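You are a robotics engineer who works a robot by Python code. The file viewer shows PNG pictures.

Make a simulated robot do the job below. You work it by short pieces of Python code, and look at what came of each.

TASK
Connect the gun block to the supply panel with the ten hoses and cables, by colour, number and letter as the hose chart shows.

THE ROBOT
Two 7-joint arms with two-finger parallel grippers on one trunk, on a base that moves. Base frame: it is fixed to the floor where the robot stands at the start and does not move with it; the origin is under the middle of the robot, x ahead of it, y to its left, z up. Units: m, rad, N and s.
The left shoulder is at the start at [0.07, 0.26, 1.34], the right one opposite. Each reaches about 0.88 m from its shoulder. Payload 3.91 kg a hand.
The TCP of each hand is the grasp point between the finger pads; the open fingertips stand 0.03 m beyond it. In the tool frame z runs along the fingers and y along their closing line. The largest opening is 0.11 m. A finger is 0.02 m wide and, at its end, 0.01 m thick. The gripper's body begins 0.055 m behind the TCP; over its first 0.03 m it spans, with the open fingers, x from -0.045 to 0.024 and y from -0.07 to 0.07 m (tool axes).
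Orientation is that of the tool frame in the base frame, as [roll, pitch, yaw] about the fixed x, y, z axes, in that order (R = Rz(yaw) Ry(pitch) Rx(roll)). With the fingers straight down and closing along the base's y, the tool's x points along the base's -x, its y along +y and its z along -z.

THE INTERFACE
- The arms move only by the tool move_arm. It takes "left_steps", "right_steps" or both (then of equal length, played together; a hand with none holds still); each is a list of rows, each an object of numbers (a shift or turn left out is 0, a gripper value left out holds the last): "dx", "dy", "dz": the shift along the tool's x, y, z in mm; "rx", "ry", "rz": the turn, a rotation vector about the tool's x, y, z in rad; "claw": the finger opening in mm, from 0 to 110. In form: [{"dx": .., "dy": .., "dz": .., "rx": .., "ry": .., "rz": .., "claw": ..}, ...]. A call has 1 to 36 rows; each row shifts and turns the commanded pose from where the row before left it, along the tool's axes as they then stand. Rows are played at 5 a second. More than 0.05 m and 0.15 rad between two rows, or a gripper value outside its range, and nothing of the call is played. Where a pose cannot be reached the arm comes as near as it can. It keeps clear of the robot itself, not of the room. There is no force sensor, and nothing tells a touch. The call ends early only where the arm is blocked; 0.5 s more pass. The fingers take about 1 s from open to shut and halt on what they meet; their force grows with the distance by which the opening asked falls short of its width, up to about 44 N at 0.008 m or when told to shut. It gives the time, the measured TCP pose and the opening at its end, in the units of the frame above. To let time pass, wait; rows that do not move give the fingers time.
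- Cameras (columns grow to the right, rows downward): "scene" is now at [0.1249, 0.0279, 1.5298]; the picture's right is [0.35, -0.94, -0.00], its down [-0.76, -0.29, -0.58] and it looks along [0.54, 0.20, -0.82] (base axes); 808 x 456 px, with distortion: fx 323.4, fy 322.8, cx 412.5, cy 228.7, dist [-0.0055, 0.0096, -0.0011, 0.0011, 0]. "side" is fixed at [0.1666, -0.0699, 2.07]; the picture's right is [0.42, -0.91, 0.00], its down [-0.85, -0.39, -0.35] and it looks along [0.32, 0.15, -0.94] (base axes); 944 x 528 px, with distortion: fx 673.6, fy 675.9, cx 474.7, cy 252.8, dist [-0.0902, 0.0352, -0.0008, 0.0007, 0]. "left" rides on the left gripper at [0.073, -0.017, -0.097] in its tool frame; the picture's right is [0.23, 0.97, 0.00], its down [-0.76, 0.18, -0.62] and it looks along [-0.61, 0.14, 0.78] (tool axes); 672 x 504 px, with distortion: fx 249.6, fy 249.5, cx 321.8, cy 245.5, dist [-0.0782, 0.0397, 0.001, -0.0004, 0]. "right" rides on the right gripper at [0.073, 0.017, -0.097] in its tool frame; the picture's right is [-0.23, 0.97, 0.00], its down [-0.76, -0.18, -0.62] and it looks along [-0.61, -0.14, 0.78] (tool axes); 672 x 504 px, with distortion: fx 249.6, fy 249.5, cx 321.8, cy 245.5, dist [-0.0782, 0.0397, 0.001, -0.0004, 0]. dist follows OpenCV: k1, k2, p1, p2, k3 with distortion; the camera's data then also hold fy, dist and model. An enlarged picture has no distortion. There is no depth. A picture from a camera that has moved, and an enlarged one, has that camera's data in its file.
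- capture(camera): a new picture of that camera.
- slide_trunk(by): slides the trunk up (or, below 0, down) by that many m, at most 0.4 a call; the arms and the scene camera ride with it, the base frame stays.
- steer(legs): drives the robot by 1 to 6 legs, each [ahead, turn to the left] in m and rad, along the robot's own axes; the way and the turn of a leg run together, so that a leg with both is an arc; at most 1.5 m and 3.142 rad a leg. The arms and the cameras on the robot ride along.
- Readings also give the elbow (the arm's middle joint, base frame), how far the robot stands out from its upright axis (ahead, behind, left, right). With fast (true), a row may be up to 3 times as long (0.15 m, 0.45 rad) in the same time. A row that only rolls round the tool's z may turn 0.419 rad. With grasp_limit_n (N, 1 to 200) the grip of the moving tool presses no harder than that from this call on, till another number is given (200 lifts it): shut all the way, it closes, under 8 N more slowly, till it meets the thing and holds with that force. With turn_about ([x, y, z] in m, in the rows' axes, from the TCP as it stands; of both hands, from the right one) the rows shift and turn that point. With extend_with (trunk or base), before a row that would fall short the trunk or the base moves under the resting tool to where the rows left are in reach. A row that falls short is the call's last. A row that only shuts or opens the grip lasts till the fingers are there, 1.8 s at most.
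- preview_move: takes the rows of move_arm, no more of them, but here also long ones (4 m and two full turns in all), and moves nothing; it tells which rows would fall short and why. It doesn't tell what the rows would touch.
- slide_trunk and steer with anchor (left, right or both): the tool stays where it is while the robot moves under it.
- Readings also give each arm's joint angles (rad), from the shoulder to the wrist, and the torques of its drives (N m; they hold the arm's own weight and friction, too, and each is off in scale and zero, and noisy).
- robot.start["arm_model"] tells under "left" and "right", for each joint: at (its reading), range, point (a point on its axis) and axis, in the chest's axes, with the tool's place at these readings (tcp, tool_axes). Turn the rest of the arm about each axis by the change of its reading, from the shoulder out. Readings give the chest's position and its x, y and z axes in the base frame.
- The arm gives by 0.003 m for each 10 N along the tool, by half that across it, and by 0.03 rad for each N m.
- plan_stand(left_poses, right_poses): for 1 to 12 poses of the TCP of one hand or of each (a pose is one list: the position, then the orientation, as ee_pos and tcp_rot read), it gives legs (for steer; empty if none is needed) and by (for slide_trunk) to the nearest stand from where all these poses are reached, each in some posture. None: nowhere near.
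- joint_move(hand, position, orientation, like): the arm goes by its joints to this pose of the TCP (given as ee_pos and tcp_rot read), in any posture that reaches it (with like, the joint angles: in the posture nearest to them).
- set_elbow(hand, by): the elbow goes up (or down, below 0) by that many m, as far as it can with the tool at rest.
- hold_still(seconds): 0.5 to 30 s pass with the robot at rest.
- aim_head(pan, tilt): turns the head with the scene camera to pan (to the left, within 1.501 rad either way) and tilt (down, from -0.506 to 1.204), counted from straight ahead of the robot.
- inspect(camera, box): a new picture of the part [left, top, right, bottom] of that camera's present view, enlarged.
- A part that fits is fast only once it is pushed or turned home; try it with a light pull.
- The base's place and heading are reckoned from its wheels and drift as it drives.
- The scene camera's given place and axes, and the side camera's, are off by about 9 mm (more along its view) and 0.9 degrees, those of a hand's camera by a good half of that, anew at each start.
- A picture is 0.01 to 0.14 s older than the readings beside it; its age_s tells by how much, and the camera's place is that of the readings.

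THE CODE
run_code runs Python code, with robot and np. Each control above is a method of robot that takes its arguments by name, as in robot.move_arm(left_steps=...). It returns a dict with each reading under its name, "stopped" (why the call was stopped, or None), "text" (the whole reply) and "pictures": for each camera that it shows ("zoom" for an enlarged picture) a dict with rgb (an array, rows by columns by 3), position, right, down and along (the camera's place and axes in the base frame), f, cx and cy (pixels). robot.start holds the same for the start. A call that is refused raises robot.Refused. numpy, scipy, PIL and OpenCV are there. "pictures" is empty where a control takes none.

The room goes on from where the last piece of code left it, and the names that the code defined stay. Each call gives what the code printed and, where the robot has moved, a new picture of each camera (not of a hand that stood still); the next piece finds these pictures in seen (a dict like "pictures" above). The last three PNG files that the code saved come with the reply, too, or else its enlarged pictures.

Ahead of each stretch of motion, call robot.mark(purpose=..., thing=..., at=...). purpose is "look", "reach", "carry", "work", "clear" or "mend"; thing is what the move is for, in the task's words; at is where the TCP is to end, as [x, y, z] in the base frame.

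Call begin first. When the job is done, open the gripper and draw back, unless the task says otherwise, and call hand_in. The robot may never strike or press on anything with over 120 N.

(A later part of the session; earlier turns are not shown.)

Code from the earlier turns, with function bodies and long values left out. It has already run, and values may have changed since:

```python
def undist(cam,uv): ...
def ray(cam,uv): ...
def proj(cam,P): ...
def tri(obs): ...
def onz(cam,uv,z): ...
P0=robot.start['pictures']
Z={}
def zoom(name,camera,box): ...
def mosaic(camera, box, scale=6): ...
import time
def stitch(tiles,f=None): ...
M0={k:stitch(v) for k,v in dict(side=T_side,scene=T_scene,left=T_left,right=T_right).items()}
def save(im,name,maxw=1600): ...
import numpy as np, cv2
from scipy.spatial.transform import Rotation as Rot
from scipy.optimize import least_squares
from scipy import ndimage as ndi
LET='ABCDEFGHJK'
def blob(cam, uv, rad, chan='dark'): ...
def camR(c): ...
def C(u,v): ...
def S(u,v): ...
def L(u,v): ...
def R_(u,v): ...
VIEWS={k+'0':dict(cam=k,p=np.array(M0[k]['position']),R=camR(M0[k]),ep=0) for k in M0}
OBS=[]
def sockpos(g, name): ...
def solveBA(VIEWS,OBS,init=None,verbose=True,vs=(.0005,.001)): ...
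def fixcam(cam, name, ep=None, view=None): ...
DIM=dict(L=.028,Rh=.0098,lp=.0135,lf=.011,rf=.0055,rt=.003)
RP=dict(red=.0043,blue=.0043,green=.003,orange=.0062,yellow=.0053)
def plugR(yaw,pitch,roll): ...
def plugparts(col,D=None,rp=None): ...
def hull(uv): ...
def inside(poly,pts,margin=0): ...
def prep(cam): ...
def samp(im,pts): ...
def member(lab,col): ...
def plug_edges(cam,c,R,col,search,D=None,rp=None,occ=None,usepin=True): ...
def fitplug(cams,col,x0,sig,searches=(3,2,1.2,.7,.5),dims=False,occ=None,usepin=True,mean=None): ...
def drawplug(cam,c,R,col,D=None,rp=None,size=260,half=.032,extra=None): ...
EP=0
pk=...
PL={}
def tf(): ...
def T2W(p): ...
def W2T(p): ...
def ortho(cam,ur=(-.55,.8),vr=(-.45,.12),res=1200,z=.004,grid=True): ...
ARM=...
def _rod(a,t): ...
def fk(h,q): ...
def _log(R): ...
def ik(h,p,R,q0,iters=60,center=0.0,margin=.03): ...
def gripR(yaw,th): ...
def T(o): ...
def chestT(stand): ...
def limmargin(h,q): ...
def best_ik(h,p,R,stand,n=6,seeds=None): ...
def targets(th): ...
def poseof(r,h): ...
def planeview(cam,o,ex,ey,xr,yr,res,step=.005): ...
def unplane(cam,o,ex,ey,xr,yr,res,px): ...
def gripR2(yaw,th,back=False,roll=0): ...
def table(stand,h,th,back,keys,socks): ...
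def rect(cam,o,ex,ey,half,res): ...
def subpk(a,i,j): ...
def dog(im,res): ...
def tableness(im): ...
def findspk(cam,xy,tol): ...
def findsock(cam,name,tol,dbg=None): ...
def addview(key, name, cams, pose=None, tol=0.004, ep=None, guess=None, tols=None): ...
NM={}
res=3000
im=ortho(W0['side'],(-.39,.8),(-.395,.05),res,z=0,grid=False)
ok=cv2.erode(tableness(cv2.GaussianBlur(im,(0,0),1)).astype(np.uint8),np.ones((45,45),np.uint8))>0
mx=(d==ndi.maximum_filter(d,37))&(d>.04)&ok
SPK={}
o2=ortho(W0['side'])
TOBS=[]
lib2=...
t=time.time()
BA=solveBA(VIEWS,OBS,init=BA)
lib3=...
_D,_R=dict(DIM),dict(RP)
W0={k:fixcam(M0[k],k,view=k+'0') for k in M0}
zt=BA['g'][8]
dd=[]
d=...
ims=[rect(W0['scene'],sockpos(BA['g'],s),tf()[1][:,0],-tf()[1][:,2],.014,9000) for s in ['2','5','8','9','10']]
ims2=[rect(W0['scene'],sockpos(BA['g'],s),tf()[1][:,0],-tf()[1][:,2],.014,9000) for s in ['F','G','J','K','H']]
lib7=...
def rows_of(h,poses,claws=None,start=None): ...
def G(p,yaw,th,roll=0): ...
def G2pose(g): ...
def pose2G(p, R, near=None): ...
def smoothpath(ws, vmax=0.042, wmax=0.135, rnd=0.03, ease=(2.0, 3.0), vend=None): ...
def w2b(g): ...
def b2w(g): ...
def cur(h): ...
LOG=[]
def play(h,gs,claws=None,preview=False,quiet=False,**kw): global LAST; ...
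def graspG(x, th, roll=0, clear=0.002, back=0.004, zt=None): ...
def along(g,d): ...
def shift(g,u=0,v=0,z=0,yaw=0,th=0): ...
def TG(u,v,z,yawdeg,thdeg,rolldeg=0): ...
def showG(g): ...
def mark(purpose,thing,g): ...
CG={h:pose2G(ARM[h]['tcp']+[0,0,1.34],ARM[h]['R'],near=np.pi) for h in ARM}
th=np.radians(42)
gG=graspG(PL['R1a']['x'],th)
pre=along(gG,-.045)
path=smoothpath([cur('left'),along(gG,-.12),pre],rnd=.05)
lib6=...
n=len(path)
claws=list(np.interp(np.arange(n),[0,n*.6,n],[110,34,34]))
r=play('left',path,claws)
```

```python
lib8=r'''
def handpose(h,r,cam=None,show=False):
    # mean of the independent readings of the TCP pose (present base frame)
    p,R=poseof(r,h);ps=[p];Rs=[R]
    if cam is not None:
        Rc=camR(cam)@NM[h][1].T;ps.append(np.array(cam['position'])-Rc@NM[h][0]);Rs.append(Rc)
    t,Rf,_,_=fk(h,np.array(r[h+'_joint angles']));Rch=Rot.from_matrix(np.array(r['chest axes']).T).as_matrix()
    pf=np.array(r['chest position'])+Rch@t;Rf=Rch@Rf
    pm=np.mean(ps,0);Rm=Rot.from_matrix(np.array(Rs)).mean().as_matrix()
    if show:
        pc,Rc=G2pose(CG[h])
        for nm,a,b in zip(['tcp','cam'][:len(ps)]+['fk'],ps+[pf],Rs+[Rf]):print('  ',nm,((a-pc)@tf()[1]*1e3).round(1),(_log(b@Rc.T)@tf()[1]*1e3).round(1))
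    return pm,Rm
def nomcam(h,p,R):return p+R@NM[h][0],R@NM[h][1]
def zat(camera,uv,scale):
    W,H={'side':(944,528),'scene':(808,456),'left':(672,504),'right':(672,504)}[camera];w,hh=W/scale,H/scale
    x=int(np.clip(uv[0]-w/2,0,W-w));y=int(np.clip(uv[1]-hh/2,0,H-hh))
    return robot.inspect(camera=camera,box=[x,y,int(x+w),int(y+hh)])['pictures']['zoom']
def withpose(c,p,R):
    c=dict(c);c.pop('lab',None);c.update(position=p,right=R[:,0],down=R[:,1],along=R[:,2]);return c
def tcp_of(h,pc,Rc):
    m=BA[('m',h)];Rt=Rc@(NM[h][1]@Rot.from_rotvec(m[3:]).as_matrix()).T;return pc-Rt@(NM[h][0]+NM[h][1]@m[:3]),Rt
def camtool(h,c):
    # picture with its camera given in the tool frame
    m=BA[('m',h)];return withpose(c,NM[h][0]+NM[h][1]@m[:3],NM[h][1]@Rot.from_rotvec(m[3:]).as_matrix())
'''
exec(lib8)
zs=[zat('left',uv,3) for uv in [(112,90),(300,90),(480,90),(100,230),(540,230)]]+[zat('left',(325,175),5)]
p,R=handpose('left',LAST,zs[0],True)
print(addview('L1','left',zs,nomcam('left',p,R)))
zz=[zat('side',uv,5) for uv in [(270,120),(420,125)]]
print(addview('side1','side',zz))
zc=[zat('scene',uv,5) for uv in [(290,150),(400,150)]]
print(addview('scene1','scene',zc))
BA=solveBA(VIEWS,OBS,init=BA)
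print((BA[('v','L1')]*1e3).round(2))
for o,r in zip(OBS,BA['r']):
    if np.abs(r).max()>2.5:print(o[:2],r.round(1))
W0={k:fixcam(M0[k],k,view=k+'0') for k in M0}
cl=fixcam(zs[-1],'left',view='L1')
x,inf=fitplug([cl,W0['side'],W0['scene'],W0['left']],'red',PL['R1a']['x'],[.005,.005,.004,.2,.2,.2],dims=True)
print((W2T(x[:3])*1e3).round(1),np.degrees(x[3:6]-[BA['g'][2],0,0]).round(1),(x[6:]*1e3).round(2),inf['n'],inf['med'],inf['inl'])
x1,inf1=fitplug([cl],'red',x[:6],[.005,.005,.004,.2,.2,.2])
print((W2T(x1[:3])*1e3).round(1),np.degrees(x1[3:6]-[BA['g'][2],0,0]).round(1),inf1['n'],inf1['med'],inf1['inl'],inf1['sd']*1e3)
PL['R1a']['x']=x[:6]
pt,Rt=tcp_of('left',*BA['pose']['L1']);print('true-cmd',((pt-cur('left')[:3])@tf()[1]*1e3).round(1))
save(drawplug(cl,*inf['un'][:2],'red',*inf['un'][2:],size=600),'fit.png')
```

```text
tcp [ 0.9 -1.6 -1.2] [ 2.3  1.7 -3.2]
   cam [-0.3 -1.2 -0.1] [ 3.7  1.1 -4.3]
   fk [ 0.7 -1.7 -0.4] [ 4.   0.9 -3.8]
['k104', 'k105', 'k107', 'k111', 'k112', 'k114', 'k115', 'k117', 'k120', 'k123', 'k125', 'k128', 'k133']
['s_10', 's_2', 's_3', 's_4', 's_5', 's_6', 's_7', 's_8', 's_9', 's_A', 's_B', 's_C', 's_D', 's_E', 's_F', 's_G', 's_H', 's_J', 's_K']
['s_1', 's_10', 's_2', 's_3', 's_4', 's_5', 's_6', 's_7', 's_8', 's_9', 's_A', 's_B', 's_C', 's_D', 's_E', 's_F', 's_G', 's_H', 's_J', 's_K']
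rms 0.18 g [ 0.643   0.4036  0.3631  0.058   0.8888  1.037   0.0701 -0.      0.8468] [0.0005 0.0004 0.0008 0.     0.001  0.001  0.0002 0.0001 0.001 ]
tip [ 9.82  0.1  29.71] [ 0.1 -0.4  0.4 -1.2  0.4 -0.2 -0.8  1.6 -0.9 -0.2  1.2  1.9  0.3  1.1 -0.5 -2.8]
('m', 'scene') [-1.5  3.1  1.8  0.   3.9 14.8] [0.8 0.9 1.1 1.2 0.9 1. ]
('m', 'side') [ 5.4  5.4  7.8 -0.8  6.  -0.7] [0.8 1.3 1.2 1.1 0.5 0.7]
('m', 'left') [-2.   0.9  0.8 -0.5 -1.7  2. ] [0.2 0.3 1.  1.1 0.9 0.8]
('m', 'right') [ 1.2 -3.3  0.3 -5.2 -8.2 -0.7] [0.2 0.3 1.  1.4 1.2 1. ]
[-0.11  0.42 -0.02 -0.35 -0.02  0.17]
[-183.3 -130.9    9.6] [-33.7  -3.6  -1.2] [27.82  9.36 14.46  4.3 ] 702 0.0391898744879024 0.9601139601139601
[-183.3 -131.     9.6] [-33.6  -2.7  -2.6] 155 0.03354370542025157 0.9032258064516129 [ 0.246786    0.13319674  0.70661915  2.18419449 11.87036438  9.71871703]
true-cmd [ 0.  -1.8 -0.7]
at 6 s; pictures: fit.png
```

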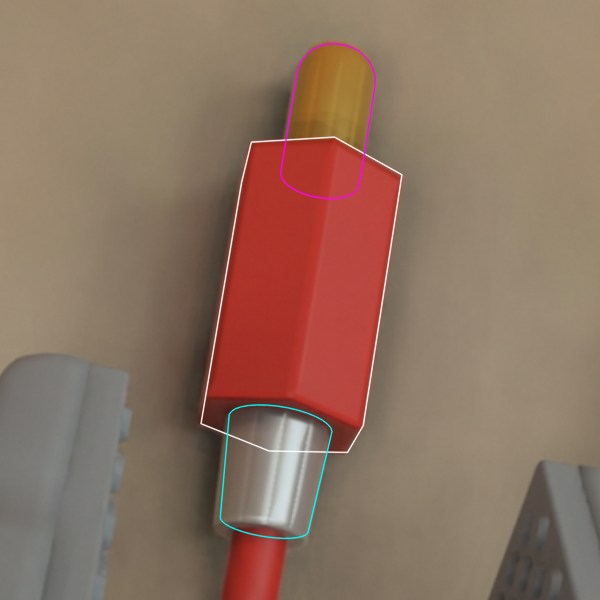

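```python
lib9=r'''
ERR={h:np.zeros(3) for h in ARM};RERR={h:np.zeros(3) for h in ARM};INH={}
def comp(h,g):
    # way point to command so that the true pose is g
    p,R=G2pose(g);return pose2G(p-ERR[h],Rot.from_rotvec(-RERR[h]).as_matrix()@R,near=g[3])
def seterr(h,pt,Rt):
    pc,Rc=G2pose(cur(h));ERR[h]=pt-pc;RERR[h]=_log(Rt@Rc.T)
    print('  true-cmd',(ERR[h]@tf()[1]*1e3).round(1),(RERR[h]@tf()[1]*1e3).round(1))
def insertG(h,sock,d,roll=0,du=0,dz=0,yaw=0,pitch=0):
    # true TCP way point with the held plug's face d in front of the socket
    c,Rp=INH[h]['c'],INH[h]['R'];ax=Rp[:,0];ya=BA['g'][2]+yaw;want=np.array([np.cos(ya)*np.cos(pitch),np.sin(ya)*np.cos(pitch),np.sin(pitch)])
    s=least_squares(lambda a:gripR2(a[0],a[1],False,roll)@ax-want,[ya,.6],xtol=1e-14,ftol=1e-14).x
    R=gripR2(s[0],s[1],False,roll);Rt=tf()[1]
    tip=sockpos(BA['g'],sock)+Rt@np.array([du,DIM['lp']-d,dz])
    return G(tip-want*(DIM['L']/2+DIM['lp'])-R@c,s[0],s[1],roll)
def sethold(h,k,g):
    p,R=G2pose(g);x=PL[k]['x'];c=R.T@(x[:3]-p);c[1]=0
    INH[h]=dict(k=k,col=PL[k]['col'],c=c,R=R.T@plugR(g[3],x[4],g[5]),th=g[4])
def unwrap(g,ref):
    g=g.copy();g[3]+=2*np.pi*np.round((ref-g[3])/(2*np.pi));return g
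def close(h,g,ws=None):
    path=smoothpath([cur(h)]+(ws or [])+[comp(h,g)],vmax=.02,ease=(1,2.5))
    r=play(h,path+[path[-1]],[None]*len(path)+[0]);return r[h+'_grip_width']
'''
exec(lib9)
seterr('left',pt,Rt)
gG=graspG(PL['R1a']['x'],th)
w=close('left',gG)
sethold('left','R1a',gG);print(INH['left'])
z=zat('left',(322,205),4);save(z['rgb'],'a.png')
handpose('left',LAST,z,True)
if .012<w<.02:
    gi=insertG('left','B',.0145+.018);mark('carry','red hose plug to gun block B',insertG('left','B',0))
    mid=shift(cur('left'),u=-.003,v=.012,z=.034,yaw=.25)
    path=smoothpath([cur('left'),mid,comp('left',gi)],vmax=.02,wmax=.1,rnd=.02,ease=(2,2))
    play('left',path)
    z=zat('left',(322,175),4);save(z['rgb'],'b.png')
    handpose('left',LAST,z,True)
```

```text
true-cmd [ 0.  -1.8 -0.7] [ 2.7  1.5 -3.9]
left t=8.1 stopped None err(table mm) [-0.5 -0.4  1.2] rot mrad [1.3 3.  0.7] grip 17.5 q [ 1.08  1.37 -2.12  1.71  0.19 -0.18 -1.69]
{'k': 'R1a', 'col': 'red', 'c': array([-0.00133103,  0.        ,  0.02763961]), 'R': array([[ 0.69904068,  0.        ,  0.71508191],
       [ 0.        , -1.        , -0.        ],
       [ 0.71508191,  0.        , -0.69904068]]), 'th': np.float64(0.7330382858376184)}
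   tcp [-0.5 -0.4  1.2] [1.3 3.  0.7]
   cam [ 0.5 -0.5 -0.7] [3.1 2.3 1.1]
   fk [ 0.8 -0.8 -0.6] [1.9 3.  0.4]
left t=10.1 stopped None err(table mm) [-0.5  1.1  1.5] rot mrad [-0.  -0.3  2.1] grip 17.5 q [ 1.14  1.28 -1.97  1.7  -0.04 -0.66 -1.17]
   tcp [-0.5  1.1  1.5] [-0.  -0.3  2.1]
   cam [-0.8 -0.3  1.6] [ 1.3 -0.9 -1.2]
   fk [-0.2  0.3  0.8] [-0.1  0.5  2.7]
at 10 s; pictures: scene, left, side, a.png, b.png
```

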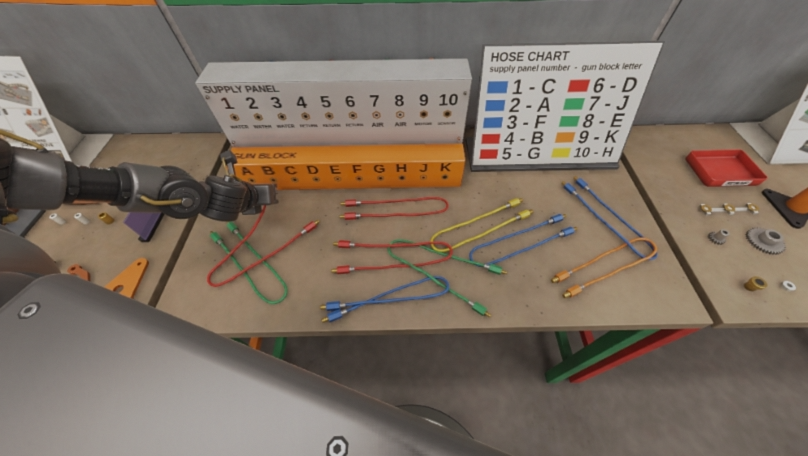

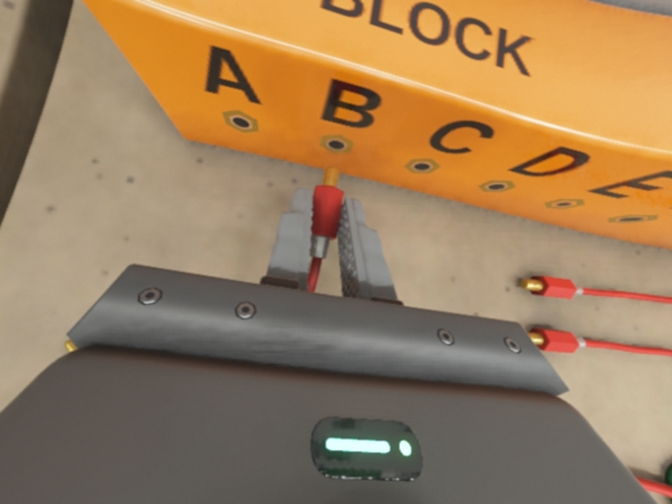

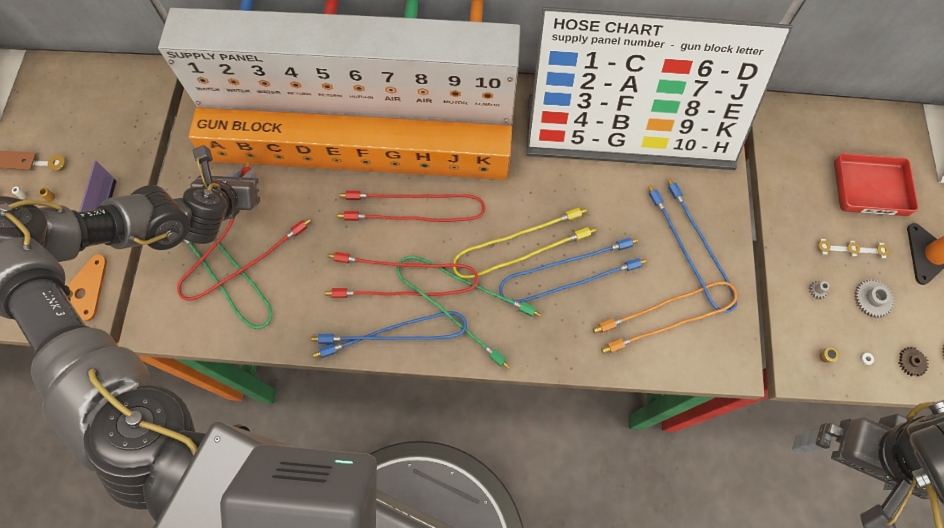

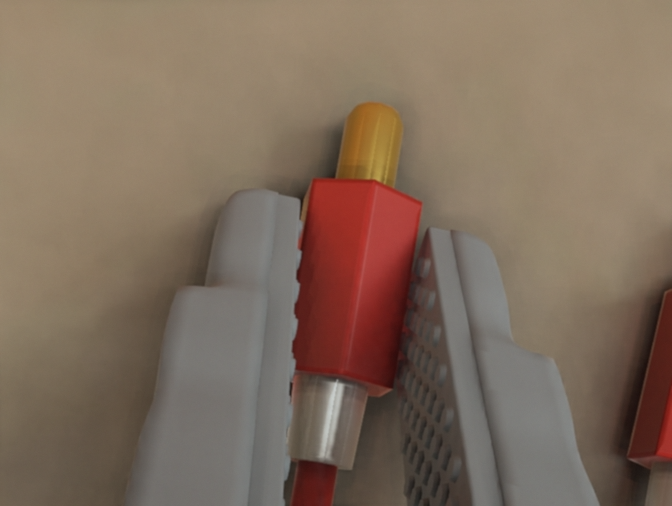

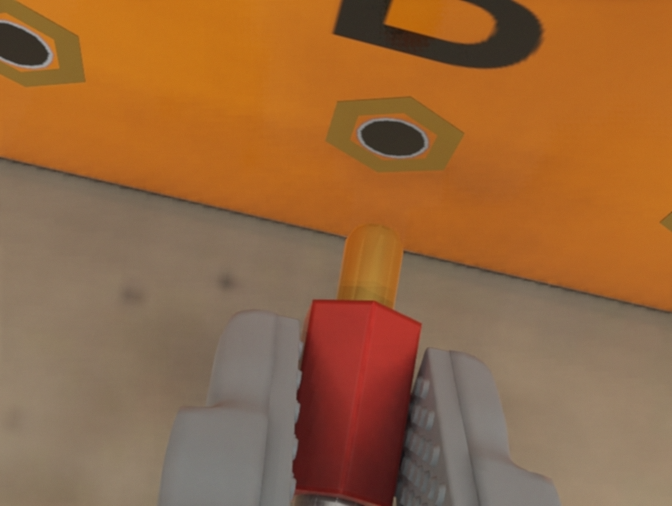

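```python
lib10=r'''
def fingerpolys(cam,pt,Rt,w):
    out=[]
    for s in(-1,1):
        P=np.array([[x,s*y,z] for x in(-.0102,.0102) for y in(w/2-.0004,w/2+.011) for z in(-.05,.0302)]);uv=proj(cam,pt+P@Rt.T);out.append(uv[hull(uv)])
    return out
def bodypolys(cam,pt,Rt):
    out=[]
    for xs,ys,zs in[((-.036,.026),(-.058,.058),(-.11,-.054)),((.055,.105),(-.04,.04),(-.135,-.085))]:
        P=np.array([[x,y,z] for x in xs for y in ys for z in zs]);uv=proj(cam,pt+P@Rt.T);out.append(uv[hull(uv)])
    return out
NV=[1]
def handview(h,uvs,scales,ba=True,tol=.004,verbose=False):
    global BA
    zs=[zat(h,uv,s) for uv,s in zip(uvs,scales)];p,R=handpose(h,LAST,zs[0]);NV[0]+=1;key=h[0].upper()+str(NV[0])
    got=addview(key,h,zs,nomcam(h,p,R),tol=tol);print('  view',key,[g[2:] for g in got if g[0]=='s'],sum(g[0]=='k' for g in got),'marks')
    if got:
        BA=solveBA(VIEWS,OBS,init=BA,verbose=verbose)
        bad=[o for o,r in zip(OBS,BA['r']) if np.abs(r).max()>3]
        if bad:
            print('  outliers',[o[:2] for o in bad]);OBS[:]=[o for o in OBS if o not in bad];BA=solveBA(VIEWS,OBS,init=BA,verbose=False)
    cams=[fixcam(withpose(z,*nomcam(h,p,R)),h,view=key) for z in zs]
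    pt,Rt=tcp_of(h,cams[0]['position'],camR(cams[0]));seterr(h,pt,Rt)
    return cams,pt,Rt
def x_of(c,R):
    a=Rot.from_matrix(R).as_euler('ZYX');return np.r_[c,a[0],-a[1],a[2]]
def inhand(h,cam,pt,Rt,others=(),sig=(.001,.001,.0005,.03,.05,.1),usepin=True,update=True,searches=(2,1.2,.7,.5,.4)):
    I=INH[h];x0=x_of(pt+Rt@I['c'],Rt@I['R']);w=LAST[h+'_grip_width']
    cams=[cam]+list(others);occ=[fingerpolys(cam,pt,Rt,w)]+[fingerpolys(c,pt,Rt,w)+bodypolys(c,pt,Rt) for c in others]
    x,inf=fitplug(cams,I['col'],x0,sig,searches=searches,occ=occ,usepin=usepin)
    c,R=inf['un'][:2];tip=lambda c,R:c+R[:,0]*(DIM['L']/2+DIM['lp'])
    print('  in-hand shift(table mm)',((c-x0[:3])@tf()[1]*1e3).round(2),'deg',np.degrees(x[3:]-x0[3:]).round(1),'y_tool %.2f'%((c-pt)@Rt[:,1]*1e3),'n',inf['n'],'med %.3f inl %.2f'%(inf['med'],inf['inl']),'sd',(inf['sd'][:3]*1e3).round(2),np.degrees(inf['sd'][3:]).round(1))
    if update:I['c']=Rt.T@(c-pt);I['R']=Rt.T@R
    return c,R,[drawplug(cm,c,R,I['col'],size=420,half=.036) for cm in cams]
def relsock(c,R,s):
    Rt=tf()[1];tip=c+R[:,0]*(DIM['L']/2+DIM['lp']);d=(tip-sockpos(BA['g'],s))@Rt*1e3;a=R[:,0]@Rt
    print('  tip-socket u %.2f z %.2f, face gap %.2f, yaw %.1f pitch %.1f'%(d[0],d[2],DIM['lp']*1e3-d[1],np.degrees(-a[0]),np.degrees(a[2])));return d
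def fixedzoom(name,P,scale=6):
    base=P0['side'] if name=='side' else LAST['pictures'].get('scene') or robot.capture(camera='scene')['pictures']['scene']
    return zat(name,proj(fixcam(base,name),P)[0],scale)
'''
exec(lib10)
cams,pt,Rt=handview('left',[(325,185),(200,130),(480,170),(620,200)],[4,3,3,4],verbose=True)
I0=dict(INH['left'])
c,R,ims=inhand('left',cams[0],pt,Rt,update=False);relsock(c,R,'B')
c,R,ims=inhand('left',cams[0],pt,Rt,update=False,sig=(.003,.003,.003,.1,.1,.1));relsock(c,R,'B')
sd=fixcam(fixedzoom('side',c),'side');save(sd['rgb'],'a.png')
c,R,ims=inhand('left',cams[0],pt,Rt,[sd],update=False,sig=(.003,.003,.003,.1,.1,.1));relsock(c,R,'B')
save(np.hstack(ims),'fit.png')
z=zat('scene',(265,240),3.5);save(z['rgb'],'b.png')
```

```text
view L2 ['A', 'B', 'C', 'D', 'E'] 3 marks
rms 0.18 g [ 0.643   0.4036  0.3634  0.058   0.8889  1.0371  0.0701 -0.      0.8468] [0.0005 0.0003 0.0007 0.     0.001  0.001  0.0002 0.0001 0.001 ]
tip [ 9.82  0.07 29.68] [ 0.1 -0.5  0.4 -1.2  0.4 -0.1 -0.9  1.6 -1.  -0.3  1.2  1.9  0.3  1.1 -0.5 -2.8]
('m', 'scene') [-1.3  3.1  1.8  0.1  3.7 14.6] [0.7 0.9 1.1 1.2 0.9 0.9]
('m', 'side') [ 5.6  5.5  7.7 -0.7  5.8 -1. ] [0.8 1.3 1.2 1.  0.5 0.7]
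('m', 'left') [-2.   0.9  0.8 -0.7 -1.1  2. ] [0.1 0.3 1.  1.  0.7 0.8]
('m', 'right') [ 1.1 -3.3  0.3 -5.3 -8.1 -0.8] [0.2 0.3 1.  1.4 1.2 0.9]
  true-cmd [-0.4  0.4  1.3] [ 0.7 -1.2 -0. ]
  in-hand shift(table mm) [ 0.05 -0.7   0.04] deg [0.  1.8 0.7] y_tool 0.05 n 58 med 0.060 inl 0.97 sd [0.21 0.12 0.44] [0.4 0.5 1.7]
  tip-socket u -0.47 z 2.69, face gap 30.96, yaw 0.2 pitch 1.6
  in-hand shift(table mm) [-0.47 -1.95  3.14] deg [-0.6  0.6 -2.5] y_tool -0.47 n 55 med 0.044 inl 0.95 sd [0.6  0.14 1.4 ] [0.4 0.9 1.9]
  tip-socket u -0.68 z 5.20, face gap 32.20, yaw -0.4 pitch 0.5
  in-hand shift(table mm) [ 0.14 -0.52 -0.55] deg [-0.8  0.4 -1.5] y_tool 0.14 n 106 med 0.054 inl 0.73 sd [0.08 0.08 0.18] [0.3 0.5 1.4]
  tip-socket u 0.00 z 1.41, face gap 30.77, yaw -0.5 pitch 0.2
at 10 s; pictures: a.png, fit.png, b.png
```

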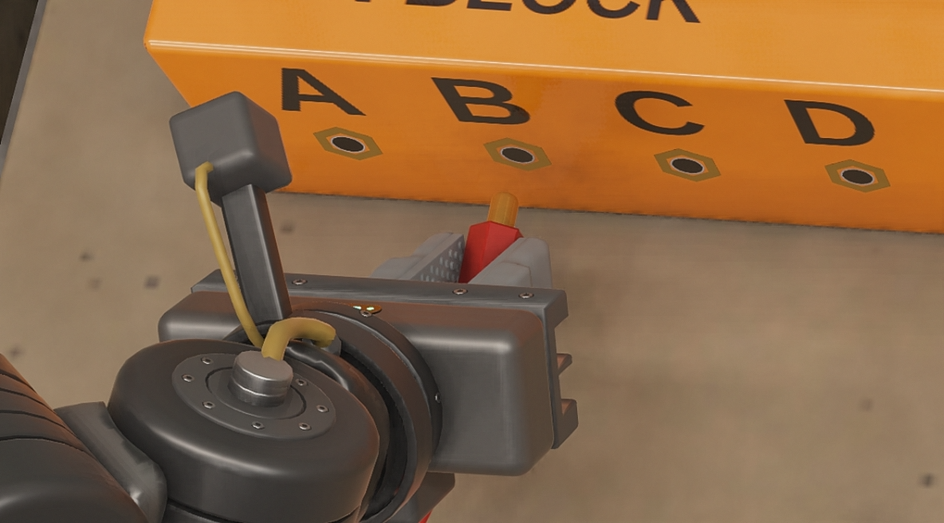

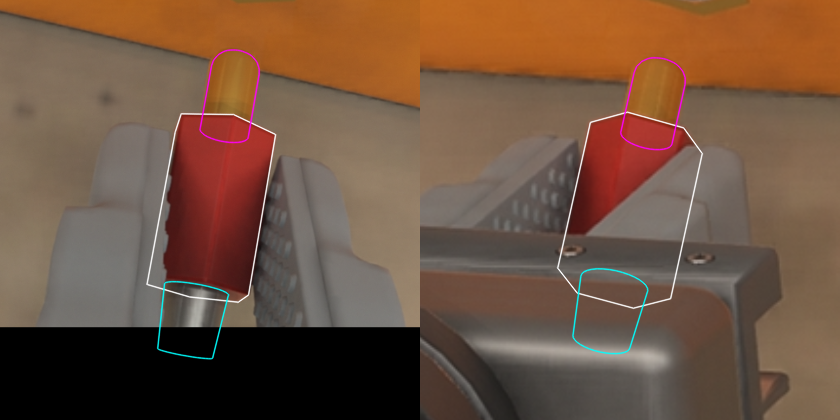

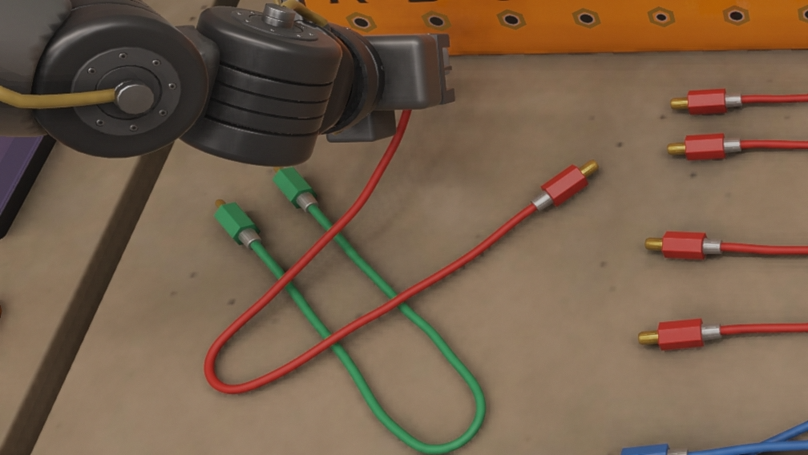

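```python
c,R,ims=inhand('left',cams[0],pt,Rt,[sd],sig=(.001,.001,.001,.01,.03,.03));relsock(c,R,'B')
mark('work','red hose plug into gun block B',insertG('left','B',0))
gi=insertG('left','B',.0145+.002)
play('left',smoothpath([cur('left'),comp('left',gi)],vmax=.008,ease=(1,2)))
cams,pt,Rt=handview('left',[(325,195),(200,130),(480,190)],[4,3,3])
sd=fixcam(fixedzoom('side',c),'side')
c,R,ims=inhand('left',cams[0],pt,Rt,[sd],update=False,sig=(.001,.001,.001,.01,.03,.03));relsock(c,R,'B')
I=INH['left'];relsock(pt+Rt@I['c'],Rt@I['R'],'B')
save(np.hstack(ims),'fit.png')
```

```text
in-hand shift(table mm) [ 0.17 -0.52 -0.53] deg [-0.6  0.3 -1. ] y_tool 0.17 n 108 med 0.062 inl 0.73 sd [0.07 0.08 0.17] [0.2 0.4 1.1]
  tip-socket u -0.04 z 1.38, face gap 30.76, yaw -0.4 pitch 0.2
left t=11.3 stopped None err(table mm) [-0.5  0.9 -0.6] rot mrad [ 2.  -5.1 -0.2] grip 17.5 q [ 1.14  1.24 -1.96  1.64 -0.06 -0.63 -1.15]
  view L3 ['A', 'C', 'D'] 2 marks
  true-cmd [ 0.3  0.6 -0.7] [ 2.5 -4.8  0.3]
  in-hand shift(table mm) [ 0.06  0.17 -0.41] deg [0.4 2.3 0.4] y_tool 0.23 n 112 med 0.083 inl 0.84 sd [0.07 0.09 0.17] [0.2 0.4 1.1]
  tip-socket u 0.70 z -1.32, face gap 16.24, yaw 0.4 pitch 2.4
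  tip-socket u 0.86 z -2.07, face gap 16.38, yaw 0.0 pitch 0.1
at 11 s; pictures: scene, left, side, fit.png
```

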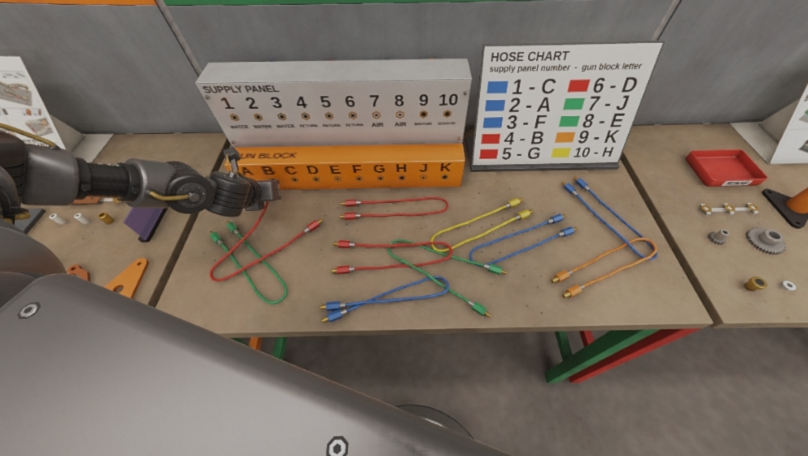

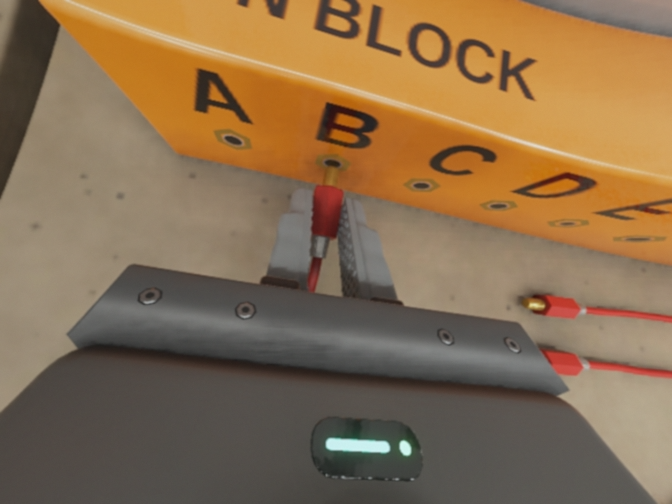

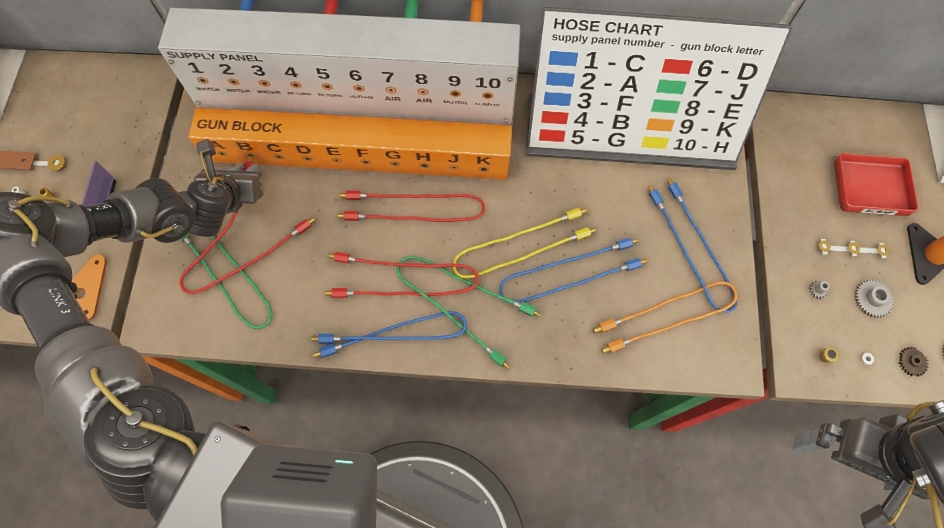

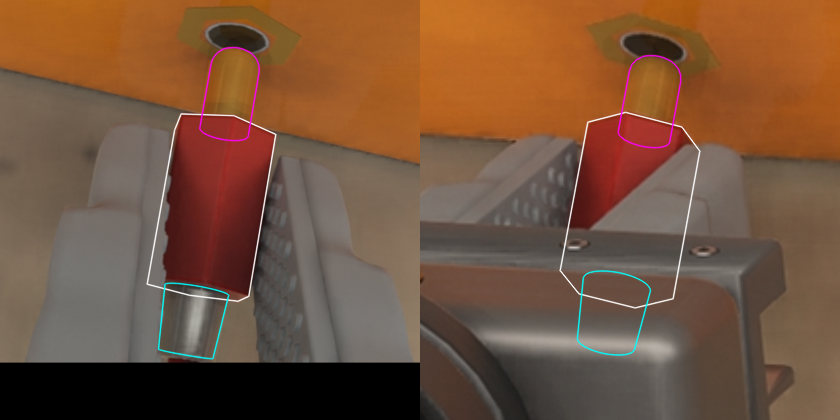

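```python
INH['left']['c']=INH['left']['c']+Rt.T@np.array([0,0,.0003])
gs=[comp('left',insertG('left','B',d)) for d in(.0152,.013,.010,.0065,.003,.001,0)]
play('left',gs)
def check(h,s,uv2=[(200,150),(480,210)],side=True,name='fit.png'):
    cams,pt,Rt=handview(h,[(325 if h=='left' else 320,195)]+uv2,[4]+[3]*len(uv2))
    I=INH[h];c,R=pt+Rt@I['c'],Rt@I['R'];relsock(c,R,s)
    oth=[fixcam(fixedzoom('side',c),'side')] if side else []
    c,R,ims=inhand(h,cams[0],pt,Rt,oth,update=False,sig=(.002,.002,.001,.01,.03,.03),usepin=False);relsock(c,R,s)
    print('  torques',LAST[h+'_joint torques'])
    save(np.hstack(ims),name);return cams,pt,Rt
print(LOG[-2][2]['left_joint torques'])
_=check('left','B')
```

```text
left t=13.1 stopped None err(table mm) [ 0.9 -3.8  0.3] rot mrad [-6.3  0.5 -3.5] grip 17.5 q [ 1.16  1.23 -1.94  1.6  -0.11 -0.59 -1.14]
[11.76, 6.42, 6.78, 2.66, 1.33, -0.3, 0.25]
  view L4 ['A', 'C', 'D'] 2 marks
  true-cmd [ 0.2 -4.2  0.1] [-7.7  0.9 -5.4]
  tip-socket u 0.18 z 0.38, face gap 5.11, yaw -0.3 pitch -0.6
  in-hand shift(table mm) [ 0.05 -0.07 -0.18] deg [-0.  -0.1 -0.3] y_tool 0.23 n 40 med 0.036 inl 0.95 sd [0.1  0.09 0.24] [0.4 1.2 1.3]
  tip-socket u 0.26 z 0.14, face gap 5.18, yaw -0.4 pitch -0.7
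  torques [15.22, 7.36, 8.97, -2.09, 1.94, -1.15, 0.43]
at 13 s; pictures: scene, left, side, fit.png
```

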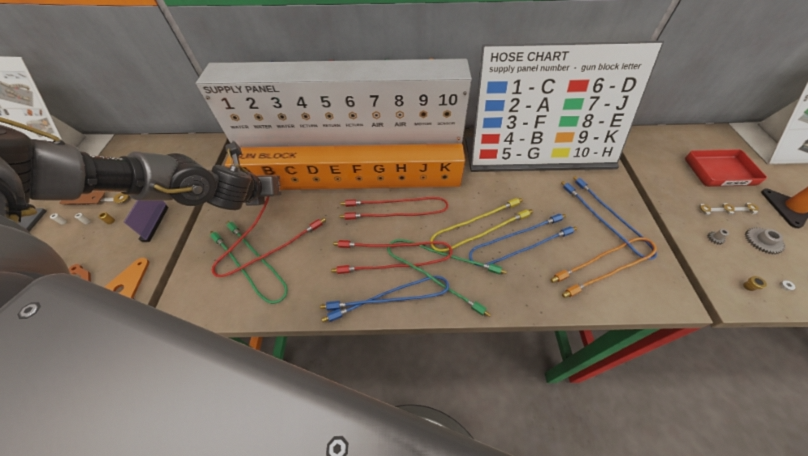

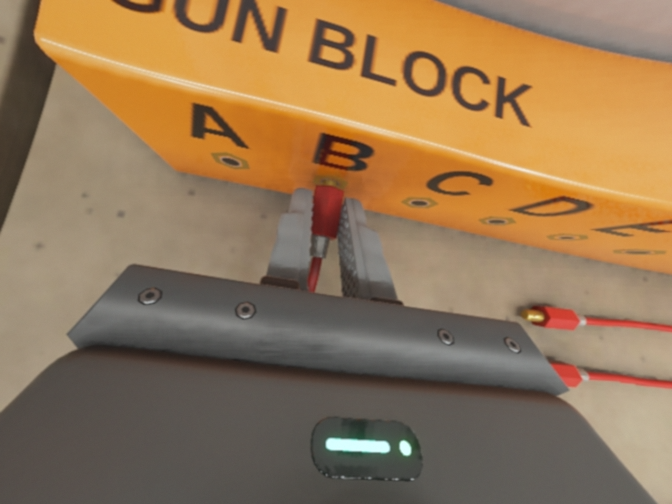

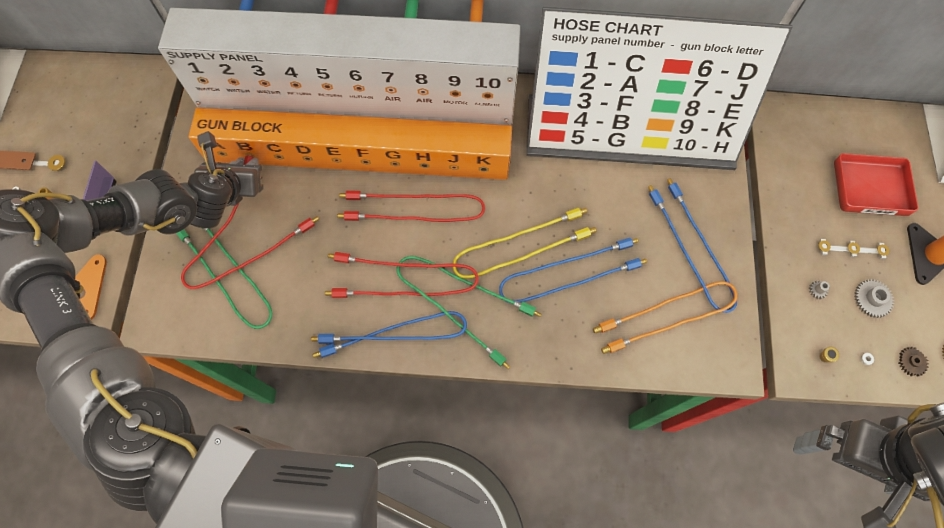

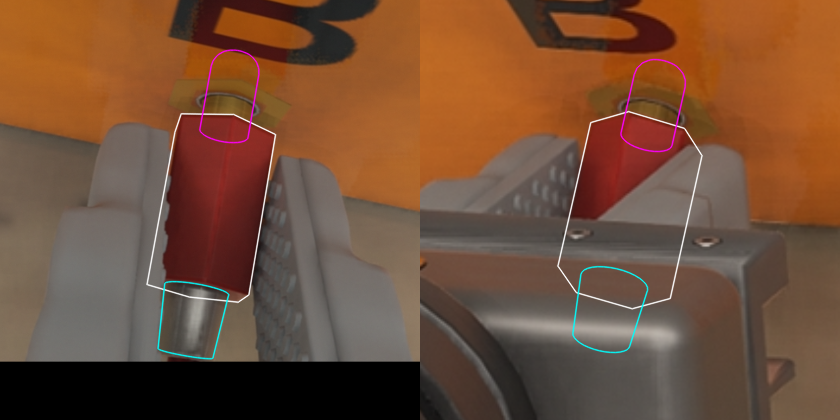

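```python
def force(h,r0,r1):
    q=np.array(r1[h+'_joint angles']);t,R,P,X=fk(h,q);J=np.cross(X,t+R[:,2]*.027-P)
    d=np.array(r1[h+'_joint torques'])-np.array(r0[h+'_joint torques']);w=1/np.array([1,1,.7,.7,.3,.3,.3])
    F=np.linalg.lstsq(J*w[:,None],d*w,rcond=None)[0];Rch=Rot.from_matrix(np.array(r1['chest axes']).T).as_matrix()
    return ((Rch@F)@tf()[1]).round(1)
r0=LOG[-2][2];print(force('left',r0,LAST))
g0=cur('left')
play('left',[shift(g0,v=d) for d in(.0015,.003,.004)])
print(force('left',r0,LAST))
_=check('left','B')
```

```text
[-3.2 13.2 -5.3]
left t=13.9 stopped None err(table mm) [ 1.  -6.   1.3] rot mrad [-13.3  -0.2  -7.2] grip 17.5 q [ 1.16  1.22 -1.94  1.59 -0.13 -0.58 -1.14]
[-2.6 16.4 -5.3]
  view L5 ['A', 'C', 'D'] 0 marks
  true-cmd [ 0.3 -6.8  0.6] [-12.6   1.7  -7.1]
  tip-socket u 0.18 z 0.41, face gap 3.75, yaw -0.4 pitch -0.9
  in-hand shift(table mm) [ 0.07 -0.07 -0.33] deg [-0.  -0.2 -0.4] y_tool 0.25 n 38 med 0.028 inl 0.95 sd [0.1  0.09 0.25] [0.4 1.2 1.3]
  tip-socket u 0.25 z -0.01, face gap 3.82, yaw -0.4 pitch -1.0
  torques [17.19, 6.51, 9.84, -2.52, 2.52, -1.32, 0.4]
at 14 s; pictures: scene, side, fit.png
```

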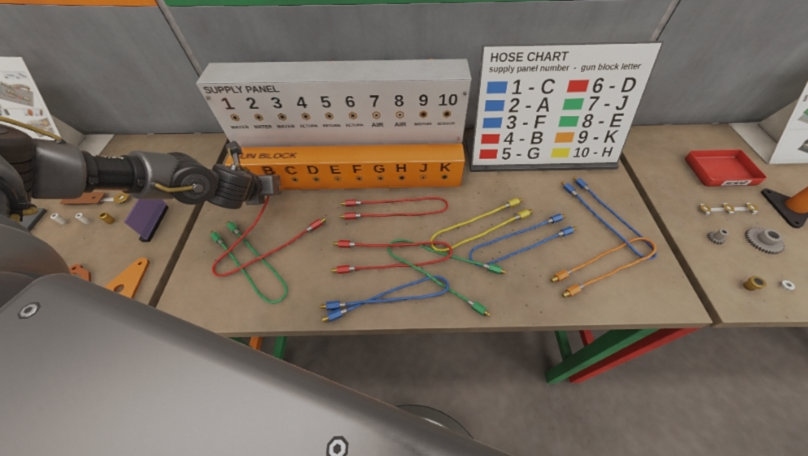

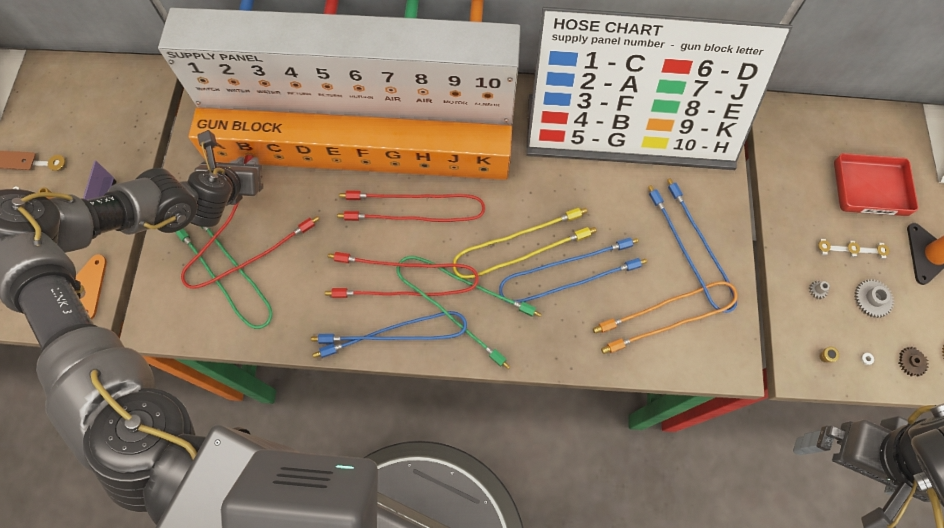

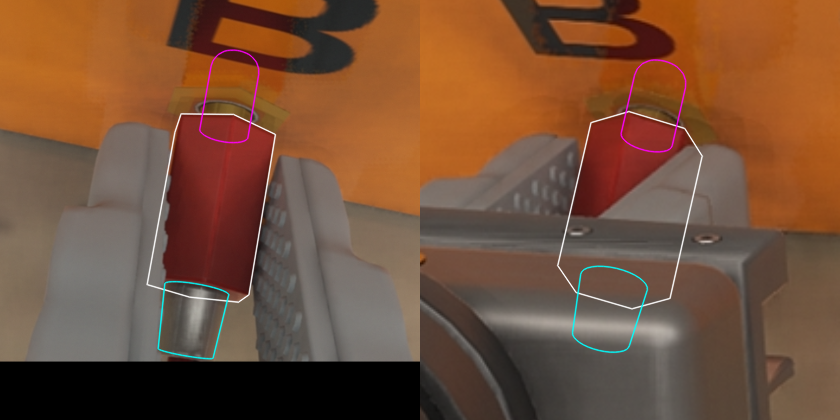

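```python
g0=cur('left')
play('left',[shift(g0,v=d) for d in(.002,.004,.005)])
print(force('left',r0,LAST))
_=check('left','B')
```

```text
left t=14.6 stopped None err(table mm) [ 0.5 -7.2  1.1] rot mrad [-10.3   1.2  -5.8] grip 17.5 q [ 1.16  1.22 -1.93  1.57 -0.13 -0.58 -1.13]
[-1.9 18.7 -6.1]
  view L6 ['A', 'C'] 1 marks
  true-cmd [ 0.2 -7.8  0.5] [-11.2   0.6  -5.9]
  tip-socket u 0.14 z 0.35, face gap -0.19, yaw -0.4 pitch -0.8
  in-hand shift(table mm) [ 0.05 -0.17 -0.58] deg [ 0.   0.4 -0.1] y_tool 0.22 n 36 med 0.029 inl 0.94 sd [0.12 0.09 0.26] [0.4 1.3 1.3]
  tip-socket u 0.17 z -0.05, face gap -0.02, yaw -0.3 pitch -0.4
  torques [17.08, 6.11, 10.83, -2.78, 2.86, -1.18, 0.35]
at 15 s; pictures: scene, left, side, fit.png
```

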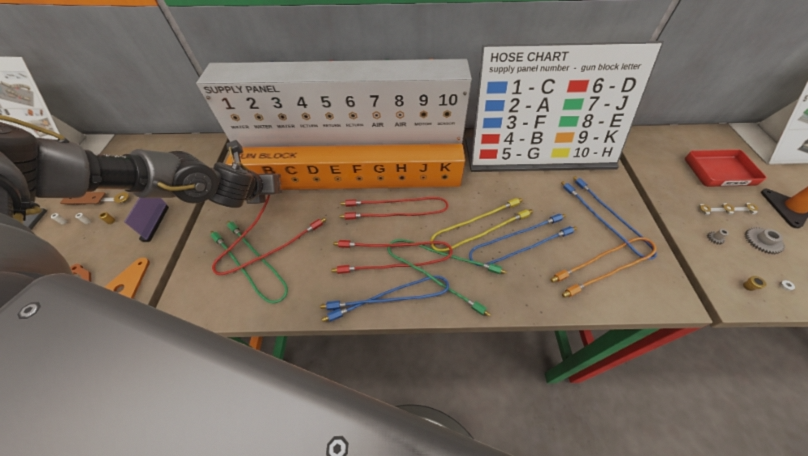

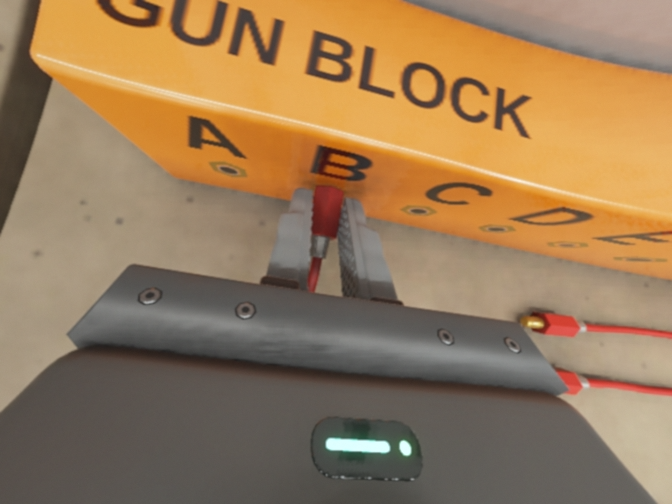

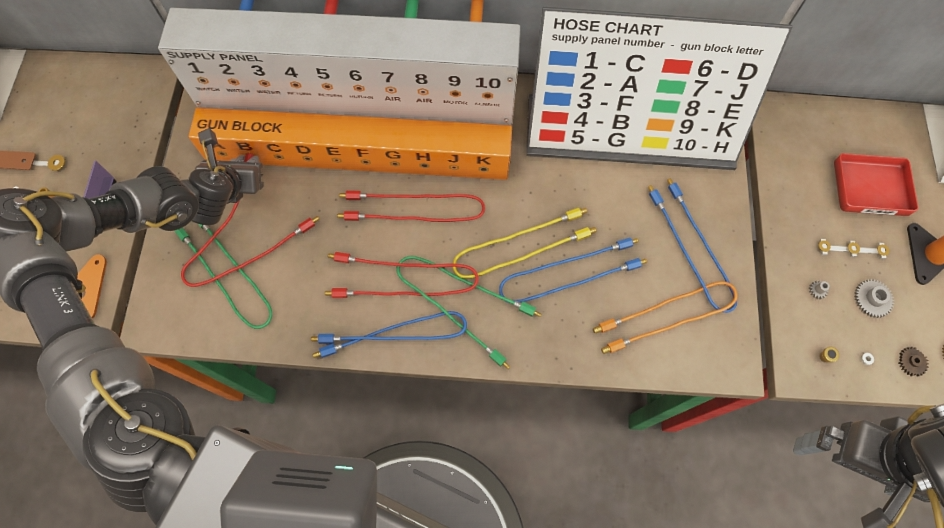

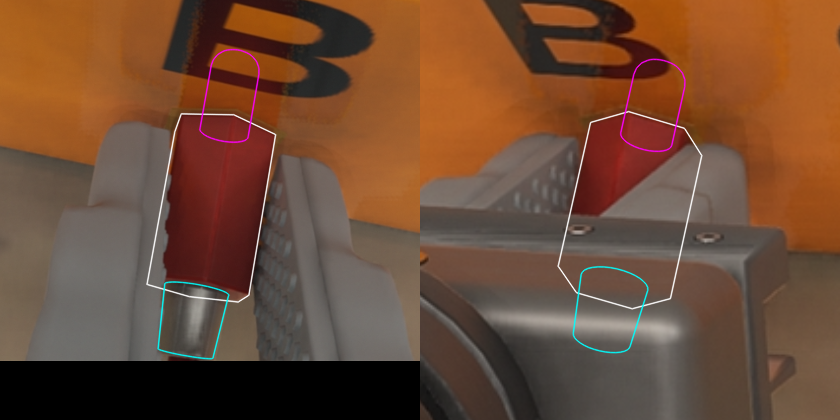

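```python
g0=cur('left')
play('left',[shift(g0,v=-d) for d in(.004,.008,.0105)])
print(force('left',r0,LAST))
_=check('left','B')
```

```text
left t=15.7 stopped None err(table mm) [0.7 3.  0.8] rot mrad [ 0.7  0.5 -0.5] grip 17.5 q [ 1.16  1.22 -1.95  1.58 -0.1  -0.6  -1.13]
[ 1.6 -0.7 -2.3]
  view L7 ['A', 'C', 'D'] 1 marks
  true-cmd [0.5 2.5 0.1] [0.6 1.  0.2]
  tip-socket u 0.15 z 0.45, face gap -0.19, yaw -0.0 pitch -0.1
  in-hand shift(table mm) [ 0.   -0.2  -0.42] deg [-0.1  0.  -0.1] y_tool 0.17 n 38 med 0.039 inl 0.92 sd [0.12 0.09 0.26] [0.4 1.3 1.3]
  tip-socket u 0.18 z 0.04, face gap 0.01, yaw -0.1 pitch -0.1
  torques [11.24, 4.96, 5.65, 3.63, 1.04, 0.23, 0.17]
at 16 s; pictures: scene, side, fit.png
```

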